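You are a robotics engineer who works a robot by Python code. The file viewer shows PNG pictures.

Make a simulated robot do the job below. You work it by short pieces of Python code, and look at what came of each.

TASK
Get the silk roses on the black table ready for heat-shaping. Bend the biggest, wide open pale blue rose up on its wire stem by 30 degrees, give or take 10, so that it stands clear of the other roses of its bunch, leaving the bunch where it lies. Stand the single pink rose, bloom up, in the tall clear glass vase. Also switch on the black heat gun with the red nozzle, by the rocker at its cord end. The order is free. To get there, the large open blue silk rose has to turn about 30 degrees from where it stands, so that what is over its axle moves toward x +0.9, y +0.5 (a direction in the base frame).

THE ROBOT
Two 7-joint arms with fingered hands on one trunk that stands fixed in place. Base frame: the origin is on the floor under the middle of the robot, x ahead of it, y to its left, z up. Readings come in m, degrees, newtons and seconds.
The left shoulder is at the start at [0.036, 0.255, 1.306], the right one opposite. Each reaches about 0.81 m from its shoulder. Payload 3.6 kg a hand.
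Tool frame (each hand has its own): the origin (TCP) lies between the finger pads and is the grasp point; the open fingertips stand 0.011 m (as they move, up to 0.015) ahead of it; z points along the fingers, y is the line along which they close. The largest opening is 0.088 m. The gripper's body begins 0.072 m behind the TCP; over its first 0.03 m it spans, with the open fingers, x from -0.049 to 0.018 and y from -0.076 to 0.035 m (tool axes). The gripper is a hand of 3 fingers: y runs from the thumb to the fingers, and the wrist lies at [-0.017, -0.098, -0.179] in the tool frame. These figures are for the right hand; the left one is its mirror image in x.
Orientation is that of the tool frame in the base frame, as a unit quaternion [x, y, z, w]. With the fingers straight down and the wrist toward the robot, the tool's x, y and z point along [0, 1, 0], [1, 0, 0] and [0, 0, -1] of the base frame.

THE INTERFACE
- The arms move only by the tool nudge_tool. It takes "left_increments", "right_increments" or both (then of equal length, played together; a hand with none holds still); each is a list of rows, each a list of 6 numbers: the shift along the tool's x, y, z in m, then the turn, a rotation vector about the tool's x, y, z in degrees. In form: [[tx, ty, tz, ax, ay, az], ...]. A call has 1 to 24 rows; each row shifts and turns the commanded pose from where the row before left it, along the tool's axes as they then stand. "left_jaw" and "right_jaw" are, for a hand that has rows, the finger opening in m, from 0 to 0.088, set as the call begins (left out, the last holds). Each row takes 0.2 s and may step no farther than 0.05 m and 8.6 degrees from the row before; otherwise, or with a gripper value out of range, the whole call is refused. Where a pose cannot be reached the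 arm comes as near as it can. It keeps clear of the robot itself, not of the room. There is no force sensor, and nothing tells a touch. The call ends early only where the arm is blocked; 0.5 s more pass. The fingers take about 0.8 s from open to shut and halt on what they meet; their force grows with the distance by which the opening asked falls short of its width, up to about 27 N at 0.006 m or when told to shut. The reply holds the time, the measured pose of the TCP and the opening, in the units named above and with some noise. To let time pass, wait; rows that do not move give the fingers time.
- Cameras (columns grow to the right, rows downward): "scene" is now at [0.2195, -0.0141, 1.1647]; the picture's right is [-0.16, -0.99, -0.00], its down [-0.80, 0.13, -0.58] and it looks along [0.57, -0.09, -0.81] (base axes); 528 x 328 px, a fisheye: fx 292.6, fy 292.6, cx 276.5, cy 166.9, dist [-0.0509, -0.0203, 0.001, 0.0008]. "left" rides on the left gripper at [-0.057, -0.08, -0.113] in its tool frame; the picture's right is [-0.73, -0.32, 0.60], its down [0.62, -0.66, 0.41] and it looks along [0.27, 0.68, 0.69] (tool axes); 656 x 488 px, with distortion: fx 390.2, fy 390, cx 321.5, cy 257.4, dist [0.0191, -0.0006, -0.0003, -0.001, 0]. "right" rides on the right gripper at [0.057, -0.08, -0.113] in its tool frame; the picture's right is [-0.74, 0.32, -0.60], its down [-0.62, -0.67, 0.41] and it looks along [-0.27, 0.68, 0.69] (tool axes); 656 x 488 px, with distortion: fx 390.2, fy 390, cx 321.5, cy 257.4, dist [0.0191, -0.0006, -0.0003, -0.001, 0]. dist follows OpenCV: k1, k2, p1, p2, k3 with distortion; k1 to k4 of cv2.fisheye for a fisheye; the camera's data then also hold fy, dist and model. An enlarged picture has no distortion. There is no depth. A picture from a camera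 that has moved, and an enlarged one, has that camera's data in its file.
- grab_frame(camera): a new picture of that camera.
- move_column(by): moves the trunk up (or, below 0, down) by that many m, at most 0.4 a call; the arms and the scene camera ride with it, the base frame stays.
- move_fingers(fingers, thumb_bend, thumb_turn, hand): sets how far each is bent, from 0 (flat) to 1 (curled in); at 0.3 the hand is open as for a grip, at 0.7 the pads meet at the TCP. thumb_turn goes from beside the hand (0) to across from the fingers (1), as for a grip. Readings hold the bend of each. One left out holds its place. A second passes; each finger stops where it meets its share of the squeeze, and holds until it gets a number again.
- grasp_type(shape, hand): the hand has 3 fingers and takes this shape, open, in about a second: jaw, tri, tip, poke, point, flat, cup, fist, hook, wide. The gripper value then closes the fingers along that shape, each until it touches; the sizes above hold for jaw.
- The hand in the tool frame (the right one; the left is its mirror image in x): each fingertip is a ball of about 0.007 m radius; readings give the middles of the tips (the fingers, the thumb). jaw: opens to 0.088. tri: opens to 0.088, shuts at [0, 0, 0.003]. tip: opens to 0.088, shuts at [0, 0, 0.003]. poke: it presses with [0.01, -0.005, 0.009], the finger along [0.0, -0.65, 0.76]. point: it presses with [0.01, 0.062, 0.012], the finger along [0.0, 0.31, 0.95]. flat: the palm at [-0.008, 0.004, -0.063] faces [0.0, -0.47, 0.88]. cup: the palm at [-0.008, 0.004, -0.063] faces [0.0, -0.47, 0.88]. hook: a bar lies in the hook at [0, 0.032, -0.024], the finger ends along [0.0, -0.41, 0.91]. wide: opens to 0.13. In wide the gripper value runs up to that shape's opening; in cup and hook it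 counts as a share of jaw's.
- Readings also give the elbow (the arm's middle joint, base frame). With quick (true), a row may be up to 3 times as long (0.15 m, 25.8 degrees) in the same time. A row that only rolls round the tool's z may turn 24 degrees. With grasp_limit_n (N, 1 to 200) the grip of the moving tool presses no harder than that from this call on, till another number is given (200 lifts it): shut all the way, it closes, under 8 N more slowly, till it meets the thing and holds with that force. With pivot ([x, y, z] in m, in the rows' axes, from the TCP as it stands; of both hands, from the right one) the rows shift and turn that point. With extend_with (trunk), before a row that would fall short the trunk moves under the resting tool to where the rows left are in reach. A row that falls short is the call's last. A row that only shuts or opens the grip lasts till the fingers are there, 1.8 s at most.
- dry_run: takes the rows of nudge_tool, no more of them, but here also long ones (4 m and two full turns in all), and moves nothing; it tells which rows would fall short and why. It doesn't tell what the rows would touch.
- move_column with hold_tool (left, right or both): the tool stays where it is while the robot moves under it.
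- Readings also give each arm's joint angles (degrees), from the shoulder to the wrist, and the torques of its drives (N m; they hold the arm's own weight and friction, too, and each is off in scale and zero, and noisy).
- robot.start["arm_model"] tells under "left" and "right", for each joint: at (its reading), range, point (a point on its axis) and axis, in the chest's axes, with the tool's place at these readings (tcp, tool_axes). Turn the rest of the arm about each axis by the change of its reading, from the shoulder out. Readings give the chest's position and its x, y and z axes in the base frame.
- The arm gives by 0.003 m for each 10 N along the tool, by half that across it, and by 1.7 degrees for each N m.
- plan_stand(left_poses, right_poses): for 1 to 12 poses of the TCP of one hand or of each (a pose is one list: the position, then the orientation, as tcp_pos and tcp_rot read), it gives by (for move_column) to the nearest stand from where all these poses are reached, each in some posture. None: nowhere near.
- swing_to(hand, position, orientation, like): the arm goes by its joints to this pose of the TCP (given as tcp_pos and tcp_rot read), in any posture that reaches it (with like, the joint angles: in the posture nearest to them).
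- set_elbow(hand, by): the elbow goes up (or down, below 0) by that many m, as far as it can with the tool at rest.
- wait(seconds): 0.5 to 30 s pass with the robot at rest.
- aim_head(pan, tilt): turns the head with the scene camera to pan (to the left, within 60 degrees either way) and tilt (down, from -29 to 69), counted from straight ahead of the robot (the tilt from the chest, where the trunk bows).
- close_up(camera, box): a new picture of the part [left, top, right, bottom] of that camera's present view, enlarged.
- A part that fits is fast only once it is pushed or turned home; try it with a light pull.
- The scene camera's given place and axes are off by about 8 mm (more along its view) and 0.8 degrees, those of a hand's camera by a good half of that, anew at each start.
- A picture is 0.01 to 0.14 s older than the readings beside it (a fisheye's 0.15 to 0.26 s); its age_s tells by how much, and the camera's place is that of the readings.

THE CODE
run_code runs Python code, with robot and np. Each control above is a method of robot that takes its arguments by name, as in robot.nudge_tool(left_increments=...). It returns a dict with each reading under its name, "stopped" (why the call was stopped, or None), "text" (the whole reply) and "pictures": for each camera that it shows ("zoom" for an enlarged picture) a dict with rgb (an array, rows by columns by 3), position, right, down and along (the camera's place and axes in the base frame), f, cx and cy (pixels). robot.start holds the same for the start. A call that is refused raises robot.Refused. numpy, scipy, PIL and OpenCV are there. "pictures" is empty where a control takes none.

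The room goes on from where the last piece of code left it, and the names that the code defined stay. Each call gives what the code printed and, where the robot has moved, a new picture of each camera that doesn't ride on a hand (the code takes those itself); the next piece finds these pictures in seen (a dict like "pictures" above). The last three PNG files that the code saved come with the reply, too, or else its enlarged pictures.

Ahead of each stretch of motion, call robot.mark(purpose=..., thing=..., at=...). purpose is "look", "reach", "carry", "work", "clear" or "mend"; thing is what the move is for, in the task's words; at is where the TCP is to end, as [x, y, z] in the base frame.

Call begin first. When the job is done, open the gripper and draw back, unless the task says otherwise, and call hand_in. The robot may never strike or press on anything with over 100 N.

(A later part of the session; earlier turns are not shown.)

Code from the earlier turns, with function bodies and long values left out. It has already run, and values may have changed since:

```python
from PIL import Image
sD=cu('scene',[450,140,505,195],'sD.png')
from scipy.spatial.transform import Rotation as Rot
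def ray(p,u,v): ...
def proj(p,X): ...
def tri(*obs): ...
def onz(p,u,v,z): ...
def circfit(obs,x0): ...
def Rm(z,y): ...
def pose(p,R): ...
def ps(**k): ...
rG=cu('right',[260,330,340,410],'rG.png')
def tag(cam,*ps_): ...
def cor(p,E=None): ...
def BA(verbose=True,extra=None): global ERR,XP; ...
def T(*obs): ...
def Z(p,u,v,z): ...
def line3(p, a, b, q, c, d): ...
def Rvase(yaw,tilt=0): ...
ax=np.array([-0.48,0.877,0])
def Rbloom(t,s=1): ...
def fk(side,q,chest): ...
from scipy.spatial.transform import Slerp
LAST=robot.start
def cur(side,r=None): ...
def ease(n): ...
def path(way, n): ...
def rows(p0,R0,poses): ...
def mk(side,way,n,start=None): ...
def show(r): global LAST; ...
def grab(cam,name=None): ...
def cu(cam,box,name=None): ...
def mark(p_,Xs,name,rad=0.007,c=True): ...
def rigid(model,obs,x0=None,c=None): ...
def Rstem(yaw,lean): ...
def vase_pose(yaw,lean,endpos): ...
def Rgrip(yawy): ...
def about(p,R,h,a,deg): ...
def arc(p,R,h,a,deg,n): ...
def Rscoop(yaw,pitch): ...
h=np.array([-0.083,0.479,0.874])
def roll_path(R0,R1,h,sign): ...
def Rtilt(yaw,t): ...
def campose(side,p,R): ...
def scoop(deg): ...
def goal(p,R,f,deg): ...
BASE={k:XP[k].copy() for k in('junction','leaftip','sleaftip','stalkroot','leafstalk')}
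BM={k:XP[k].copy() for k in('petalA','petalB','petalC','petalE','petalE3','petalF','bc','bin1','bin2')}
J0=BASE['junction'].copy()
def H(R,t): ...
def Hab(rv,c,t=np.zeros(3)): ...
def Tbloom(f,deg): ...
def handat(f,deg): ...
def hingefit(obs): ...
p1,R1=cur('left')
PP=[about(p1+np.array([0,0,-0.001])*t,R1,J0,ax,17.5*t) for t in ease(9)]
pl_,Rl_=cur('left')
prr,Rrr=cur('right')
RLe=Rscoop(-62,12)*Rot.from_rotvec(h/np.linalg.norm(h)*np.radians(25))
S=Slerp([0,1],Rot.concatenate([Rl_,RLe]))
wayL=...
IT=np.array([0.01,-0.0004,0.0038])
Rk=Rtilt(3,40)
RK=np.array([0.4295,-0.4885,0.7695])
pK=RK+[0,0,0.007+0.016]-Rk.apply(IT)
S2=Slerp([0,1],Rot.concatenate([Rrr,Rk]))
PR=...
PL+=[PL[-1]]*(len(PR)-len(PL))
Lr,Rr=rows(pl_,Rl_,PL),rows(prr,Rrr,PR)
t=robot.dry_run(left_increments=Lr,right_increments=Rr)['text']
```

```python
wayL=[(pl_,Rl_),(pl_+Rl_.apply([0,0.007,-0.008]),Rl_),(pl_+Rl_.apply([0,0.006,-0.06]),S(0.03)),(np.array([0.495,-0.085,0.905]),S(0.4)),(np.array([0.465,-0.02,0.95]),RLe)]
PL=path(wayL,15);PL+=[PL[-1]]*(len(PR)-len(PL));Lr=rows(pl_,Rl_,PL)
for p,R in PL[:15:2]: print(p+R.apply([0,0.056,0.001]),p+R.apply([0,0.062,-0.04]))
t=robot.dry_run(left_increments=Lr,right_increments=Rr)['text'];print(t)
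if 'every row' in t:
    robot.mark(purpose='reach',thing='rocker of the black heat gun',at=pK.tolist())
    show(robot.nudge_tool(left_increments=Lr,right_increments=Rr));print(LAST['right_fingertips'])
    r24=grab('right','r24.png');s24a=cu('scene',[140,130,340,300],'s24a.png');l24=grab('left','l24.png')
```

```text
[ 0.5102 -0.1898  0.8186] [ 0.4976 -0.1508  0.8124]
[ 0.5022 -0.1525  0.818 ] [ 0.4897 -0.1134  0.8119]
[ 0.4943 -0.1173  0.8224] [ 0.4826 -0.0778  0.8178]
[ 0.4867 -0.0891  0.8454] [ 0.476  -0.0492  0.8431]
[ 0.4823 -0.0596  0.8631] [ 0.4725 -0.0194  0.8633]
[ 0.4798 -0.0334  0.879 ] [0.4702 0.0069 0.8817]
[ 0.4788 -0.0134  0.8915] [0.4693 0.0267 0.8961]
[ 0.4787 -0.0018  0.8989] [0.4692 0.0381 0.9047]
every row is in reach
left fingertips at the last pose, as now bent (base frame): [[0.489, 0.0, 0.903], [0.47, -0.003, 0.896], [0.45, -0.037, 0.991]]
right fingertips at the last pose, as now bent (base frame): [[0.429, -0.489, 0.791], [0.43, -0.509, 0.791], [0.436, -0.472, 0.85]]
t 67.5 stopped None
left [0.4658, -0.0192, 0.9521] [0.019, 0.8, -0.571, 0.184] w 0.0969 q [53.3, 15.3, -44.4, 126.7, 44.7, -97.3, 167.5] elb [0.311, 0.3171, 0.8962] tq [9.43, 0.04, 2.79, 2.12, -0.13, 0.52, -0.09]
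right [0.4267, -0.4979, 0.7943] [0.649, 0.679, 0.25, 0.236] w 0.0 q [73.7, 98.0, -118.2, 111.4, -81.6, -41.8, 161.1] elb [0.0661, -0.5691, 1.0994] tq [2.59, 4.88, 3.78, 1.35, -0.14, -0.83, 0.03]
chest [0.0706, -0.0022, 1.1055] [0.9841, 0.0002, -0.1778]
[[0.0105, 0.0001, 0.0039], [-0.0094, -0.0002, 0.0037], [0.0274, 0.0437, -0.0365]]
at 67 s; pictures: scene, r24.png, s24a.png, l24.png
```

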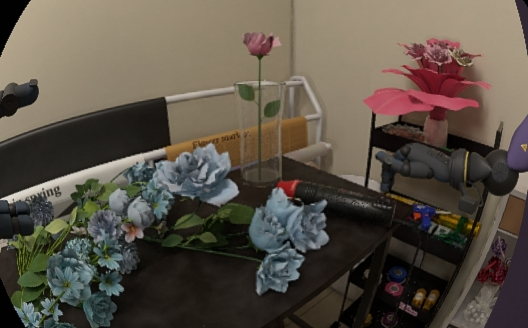

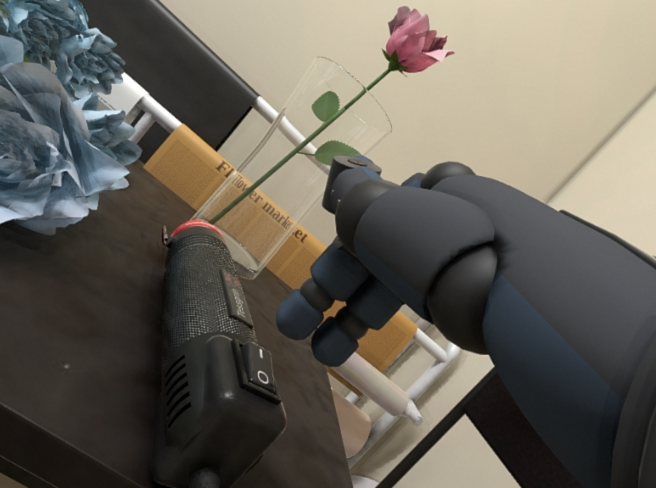

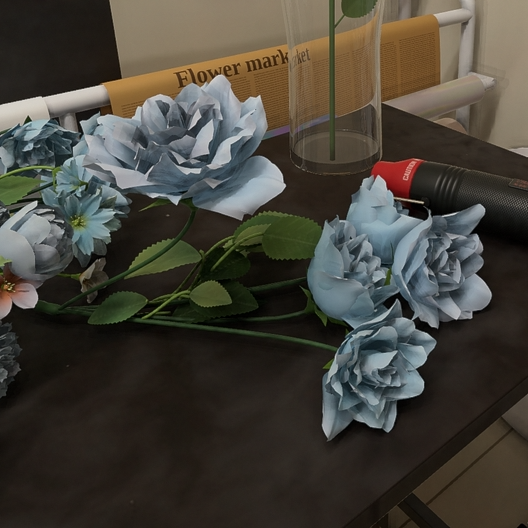

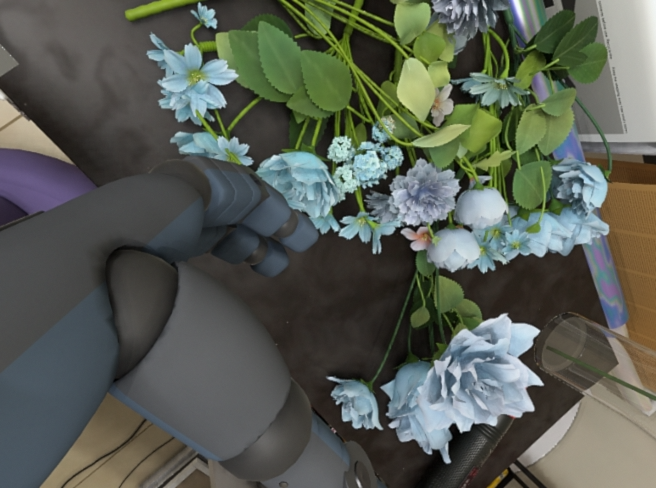

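```python
r24a=cu('right',[200,280,360,420],'r24a.png');s24b=cu('scene',[350,160,420,230],'s24b.png')
p,R=cur('right');tp=[p+R.apply(t) for t in LAST['right_fingertips'][:2]];print(tp)
mark(r24a,tp+[XP['I'],XP['O']],'m1.png',rad=0.007);mark(s24b,tp+[XP['I'],XP['O']],'m2.png',rad=0.007)
l24a=cu('left',[400,280,580,470],'l24a.png')
```

```text
[array([ 0.4288, -0.4873,  0.7914]), array([ 0.4294, -0.5072,  0.7913])]
at 67 s; pictures: m1.png, m2.png, l24a.png
```

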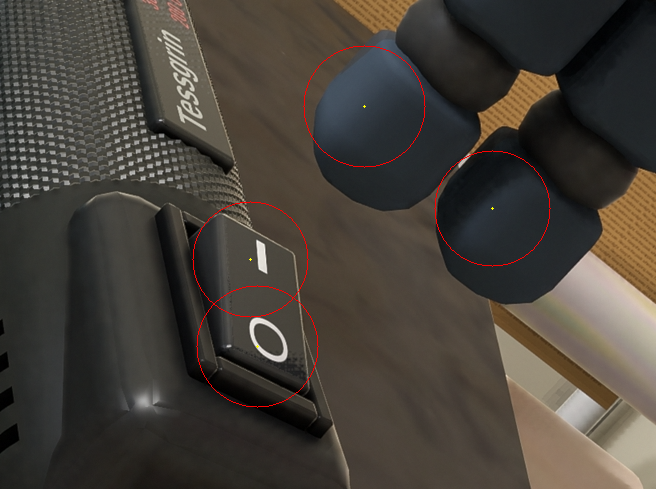

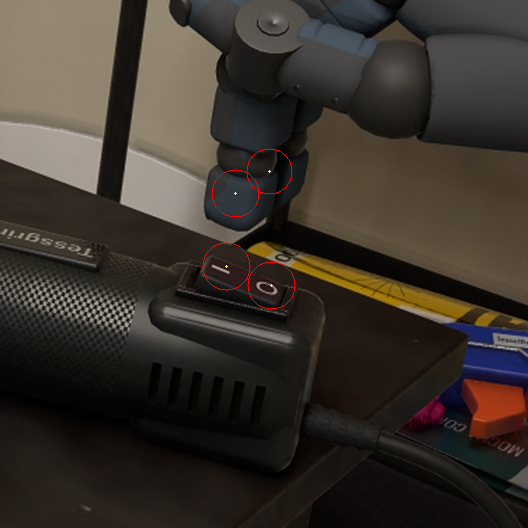

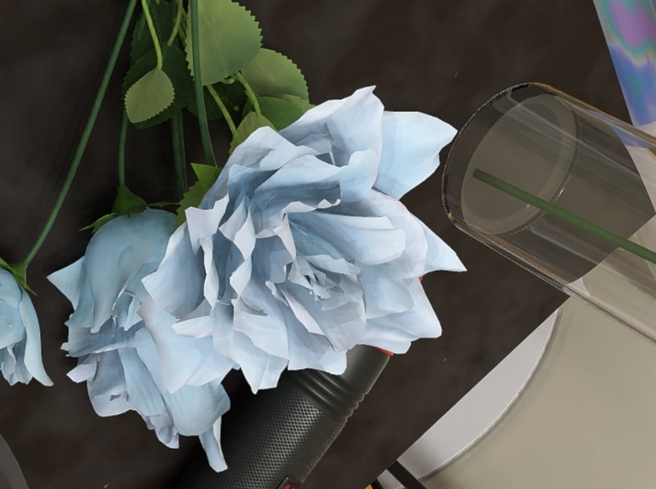

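```python
I_,e=T((r24a,262,257),(s24b,220,268));O_,e2=T((r24a,268,339),(s24b,266,288));print(I_,e,O_,e2)
cA=T((r24a,222,213),(s24b,205,265));cB_=T((r24a,294,252),(s24b,215,254));cC=T((r24a,228,346),(s24b,277,301));print(cA,cB_,cC)
print('tip end',T((r24a,352,186),(s24b,236,224)),'tip middle',T((r24a,390,140),(s24b,237,200)))
print('down dir in r24a',proj(cor(r24a),[tp[0],tp[0]-[0,0,0.01]]))
Image.fromarray(r24a['rgb']).save('a.png');Image.fromarray(s24b['rgb']).save('b.png')
```

```text
[ 0.431  -0.4906  0.7682] [0.001, 0.001] [ 0.4193 -0.4941  0.7657] [0.0012, 0.0012]
(array([ 0.4321, -0.4841,  0.77  ]), [0.0001, 0.0001]) (array([ 0.4346, -0.4942,  0.7697]), [0.001, 0.001]) (array([ 0.414 , -0.4897,  0.7653]), [0.0008, 0.0008])
tip end (array([ 0.4293, -0.4923,  0.7818]), [0.0013, 0.0013]) tip middle (array([ 0.43  , -0.4922,  0.7887]), [0.0013, 0.0013])
down dir in r24a [[363.8335 105.5908]
 [306.0088 169.697 ]]
at 67 s; pictures: a.png, b.png
```

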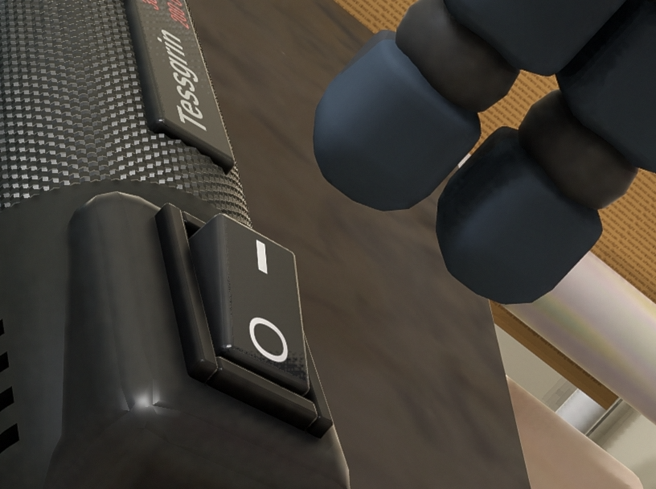

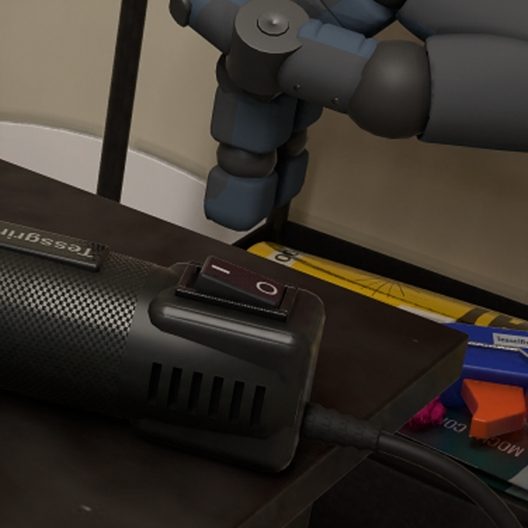

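```python
pk0,Rk0=cur('right')
w1=pk0+[0.003,0.002,-0.009];w2=pk0+[0.003,0.002,-0.0185]
robot.mark(purpose='work',thing='rocker of the black heat gun',at=w2.tolist())
show(robot.nudge_tool(right_increments=mk('right',[(w1,Rk0),(w2,Rk0)],6)));print(w2,LAST['right_fingertips'])
r25a=cu('right',[220,260,380,400],'r25a.png');s25b=cu('scene',[350,160,420,230],'s25b.png')
```

```text
right max step 0.004 0.0
t 68.9 stopped None
left [0.4658, -0.0191, 0.9521] [0.019, 0.8, -0.571, 0.183] w 0.0969 q [53.3, 15.3, -44.5, 126.7, 44.7, -97.3, 167.5] elb [0.311, 0.3171, 0.8962] tq [9.51, -0.72, 2.88, 2.04, -0.14, 0.52, -0.07]
right [0.4304, -0.4973, 0.7781] [0.648, 0.679, 0.251, 0.236] w 0.0 q [72.5, 94.5, -119.5, 108.7, -81.0, -44.9, 161.3] elb [0.082, -0.5666, 1.0925] tq [2.17, 5.42, 2.79, 0.98, -0.09, -0.4, 0.04]
chest [0.0706, -0.0021, 1.1055] [0.9841, 0.0002, -0.1778]
[ 0.4297 -0.4959  0.7758] [[0.0105, 0.0001, 0.0039], [-0.0094, -0.0002, 0.0037], [0.0274, 0.0437, -0.0365]]
at 69 s; pictures: scene, r25a.png, s25b.png
```

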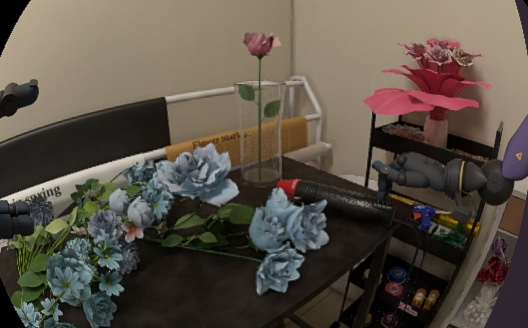

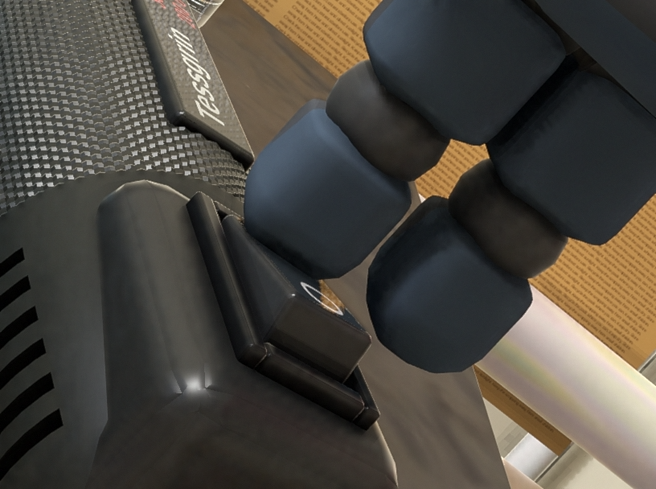

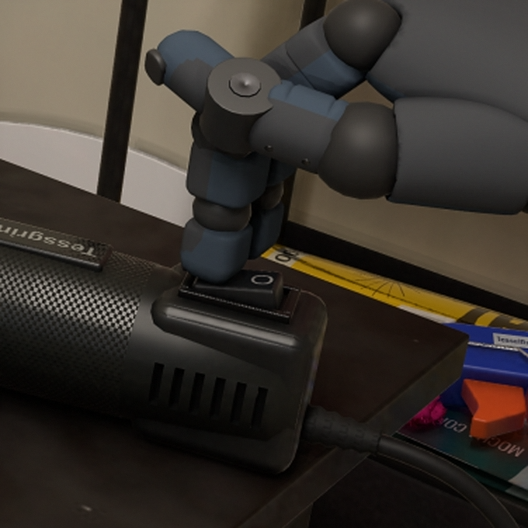

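```python
pk1,Rk1=cur('right');pe=pk1+[-0.035,0.01,0.10]
Rr=mk('right',[(pk1+[0,0,0.03],Rk1),(pe,Rk1)],8)
t=robot.dry_run(right_increments=Rr)['text'];print(t)
if 'every row' in t:
    robot.mark(purpose='clear',thing='rocker of the black heat gun',at=pe.tolist())
    show(robot.nudge_tool(right_increments=Rr))
    show(robot.grasp_type(shape='jaw',hand='right'))
    s26b=cu('scene',[350,175,420,235],'s26b.png');s26a=cu('scene',[140,130,340,300],'s26a.png');s26c=cu('scene',[180,20,350,195],'s26c.png')
    l26a=cu('left',[400,280,580,470])
```

```text
right max step 0.0177 0.0
every row is in reach
right fingertips at the last pose, as now bent (base frame): [[0.397, -0.476, 0.873], [0.398, -0.496, 0.873], [0.404, -0.459, 0.932]]
t 70.9 stopped None
left [0.4661, -0.0188, 0.953] [0.019, 0.8, -0.57, 0.185] w 0.0968 q [54.0, 14.9, -44.2, 126.8, 45.0, -98.0, 167.8] elb [0.3164, 0.3155, 0.8928] tq [9.49, -0.91, 2.79, 1.82, -0.14, 0.49, -0.08]
right [0.3951, -0.4861, 0.8771] [0.649, 0.678, 0.25, 0.237] w 0.0 q [78.0, 116.0, -109.8, 127.7, -78.8, -27.3, 156.0] elb [-0.0207, -0.546, 1.135] tq [0.01, 3.84, 3.97, 1.27, -0.26, -0.69, 0.09]
chest [0.0716, -0.0016, 1.103] [0.9835, 0.0002, -0.1809]
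t 71.8 stopped None
left [0.466, -0.0189, 0.953] [0.019, 0.8, -0.57, 0.185] w 0.0968 q [54.0, 14.9, -44.2, 126.8, 45.0, -98.0, 167.8] elb [0.3166, 0.3145, 0.8932] tq [9.62, -0.2, 2.92, 1.99, -0.16, 0.51, -0.08]
right [0.3953, -0.4862, 0.8768] [0.649, 0.678, 0.25, 0.237] w 0.0839 q [78.0, 115.9, -109.9, 127.6, -78.9, -27.3, 156.2] elb [-0.0196, -0.5473, 1.1338] tq [0.34, 4.32, 4.23, 1.42, -0.17, -0.71, 0.04]
chest [0.0716, -0.0017, 1.103] [0.9835, 0.0002, -0.181]
at 72 s; pictures: scene, s26b.png, s26a.png, s26c.png
```

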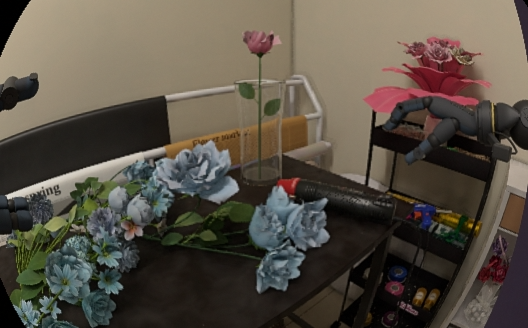

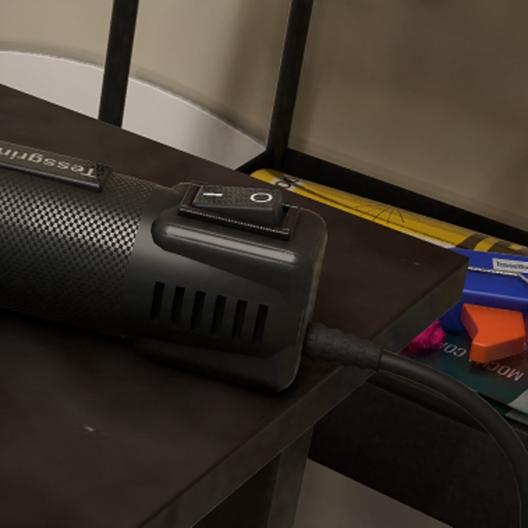

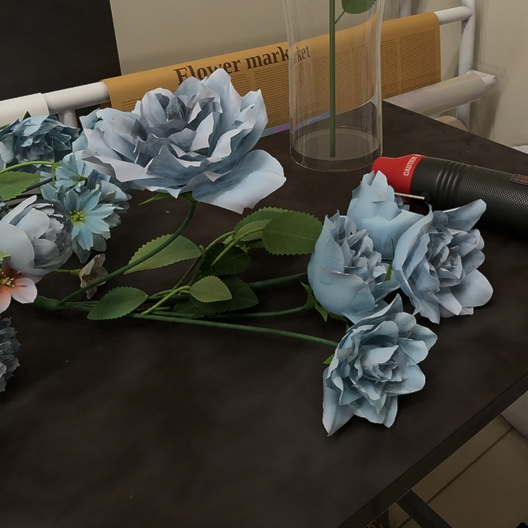

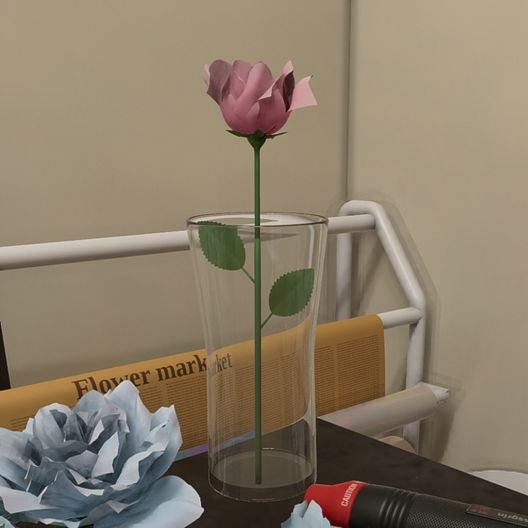

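```python
print('at 67 s');x,_=hingefit([('petalF',s24a,175,204),('dark',s24a,241,220),('petalC',s24a,217,75),('petalB',l24a,457,131),('petalC',l24a,467,270),('petalA',l24a,375,87)])
print('at 72 s',T((s26a,176,196),(l26a,143,282)))
xb2,Bs2=rigid(BASE,[('junction',s26a,60,306),('sleaftip',s26a,86,318),('leaftip',s26a,123,274),('leafstalk',s26a,190,289),('stalkroot',s26a,144,314),('leafstalk',l24a,160,68)])
print('base',xb2[:3],np.degrees(xb2[3:]))
for k,(a,b) in {'F':((175,204),(176,197)),'dark':((241,220),(242,213)),'r2tip':((328,440),(330,435)),'sleaf':((85,324),(86,318))}.items():
    X0={'F':_['petalF'],'dark':_['dark'],'r2tip':XP['r2tip'],'sleaf':BASE['sleaftip']}[k]
    print(k,'seen shift',np.array(b)-a,'shift from the camera move alone',(proj(cor(s26a),X0)-proj(cor(s24a),X0))[0].round(1))
Image.fromarray(l26a['rgb']).save('l26a.png')
```

```text
at 67 s
res mrad [ 3.5  5.1 11.8  2.8  2.4  3.9]
rotvec [-15.7168  30.2211  -2.5706] angle 34.16049443066327 about ax 34.047951302422135 shift [0.0575 0.0197 0.0687]
J by bloom [ 0.6367 -0.171   0.7208] [ 0.6312 -0.1573  0.7274]
elevation change 32.47605375851084 radius 0.16047468177212776 0.1662533889992964
at 72 s (array([ 0.4966, -0.184 ,  0.8527]), [0.0009, 0.0009])
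res mrad [1.5 3.2 1.8 2.7 1.1 3.3]
base [ 0.0048  0.0008 -0.0015] [ 3.4694  2.9687 -0.5149]
F seen shift [ 1 -7] shift from the camera move alone [-0.2 -6.9]
dark seen shift [ 1 -7] shift from the camera move alone [ 0.2 -6.4]
r2tip seen shift [ 2 -5] shift from the camera move alone [ 0.7 -5.1]
sleaf seen shift [ 1 -6] shift from the camera move alone [-0.5 -4.5]
at 72 s; pictures: l26a.png
```

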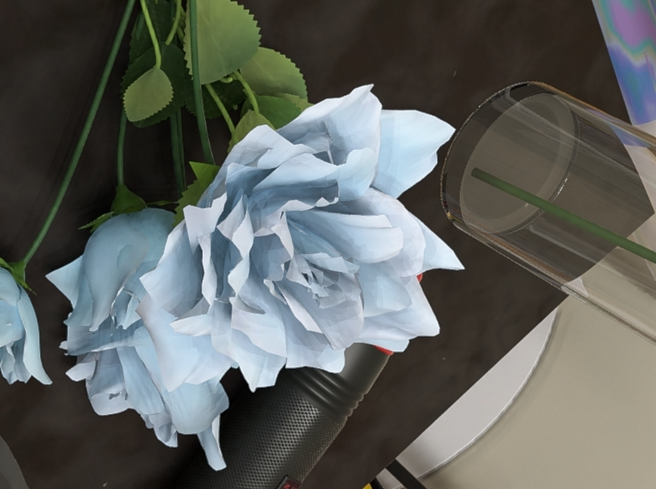

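Request:
hand_in()

```text
Handed in.
```

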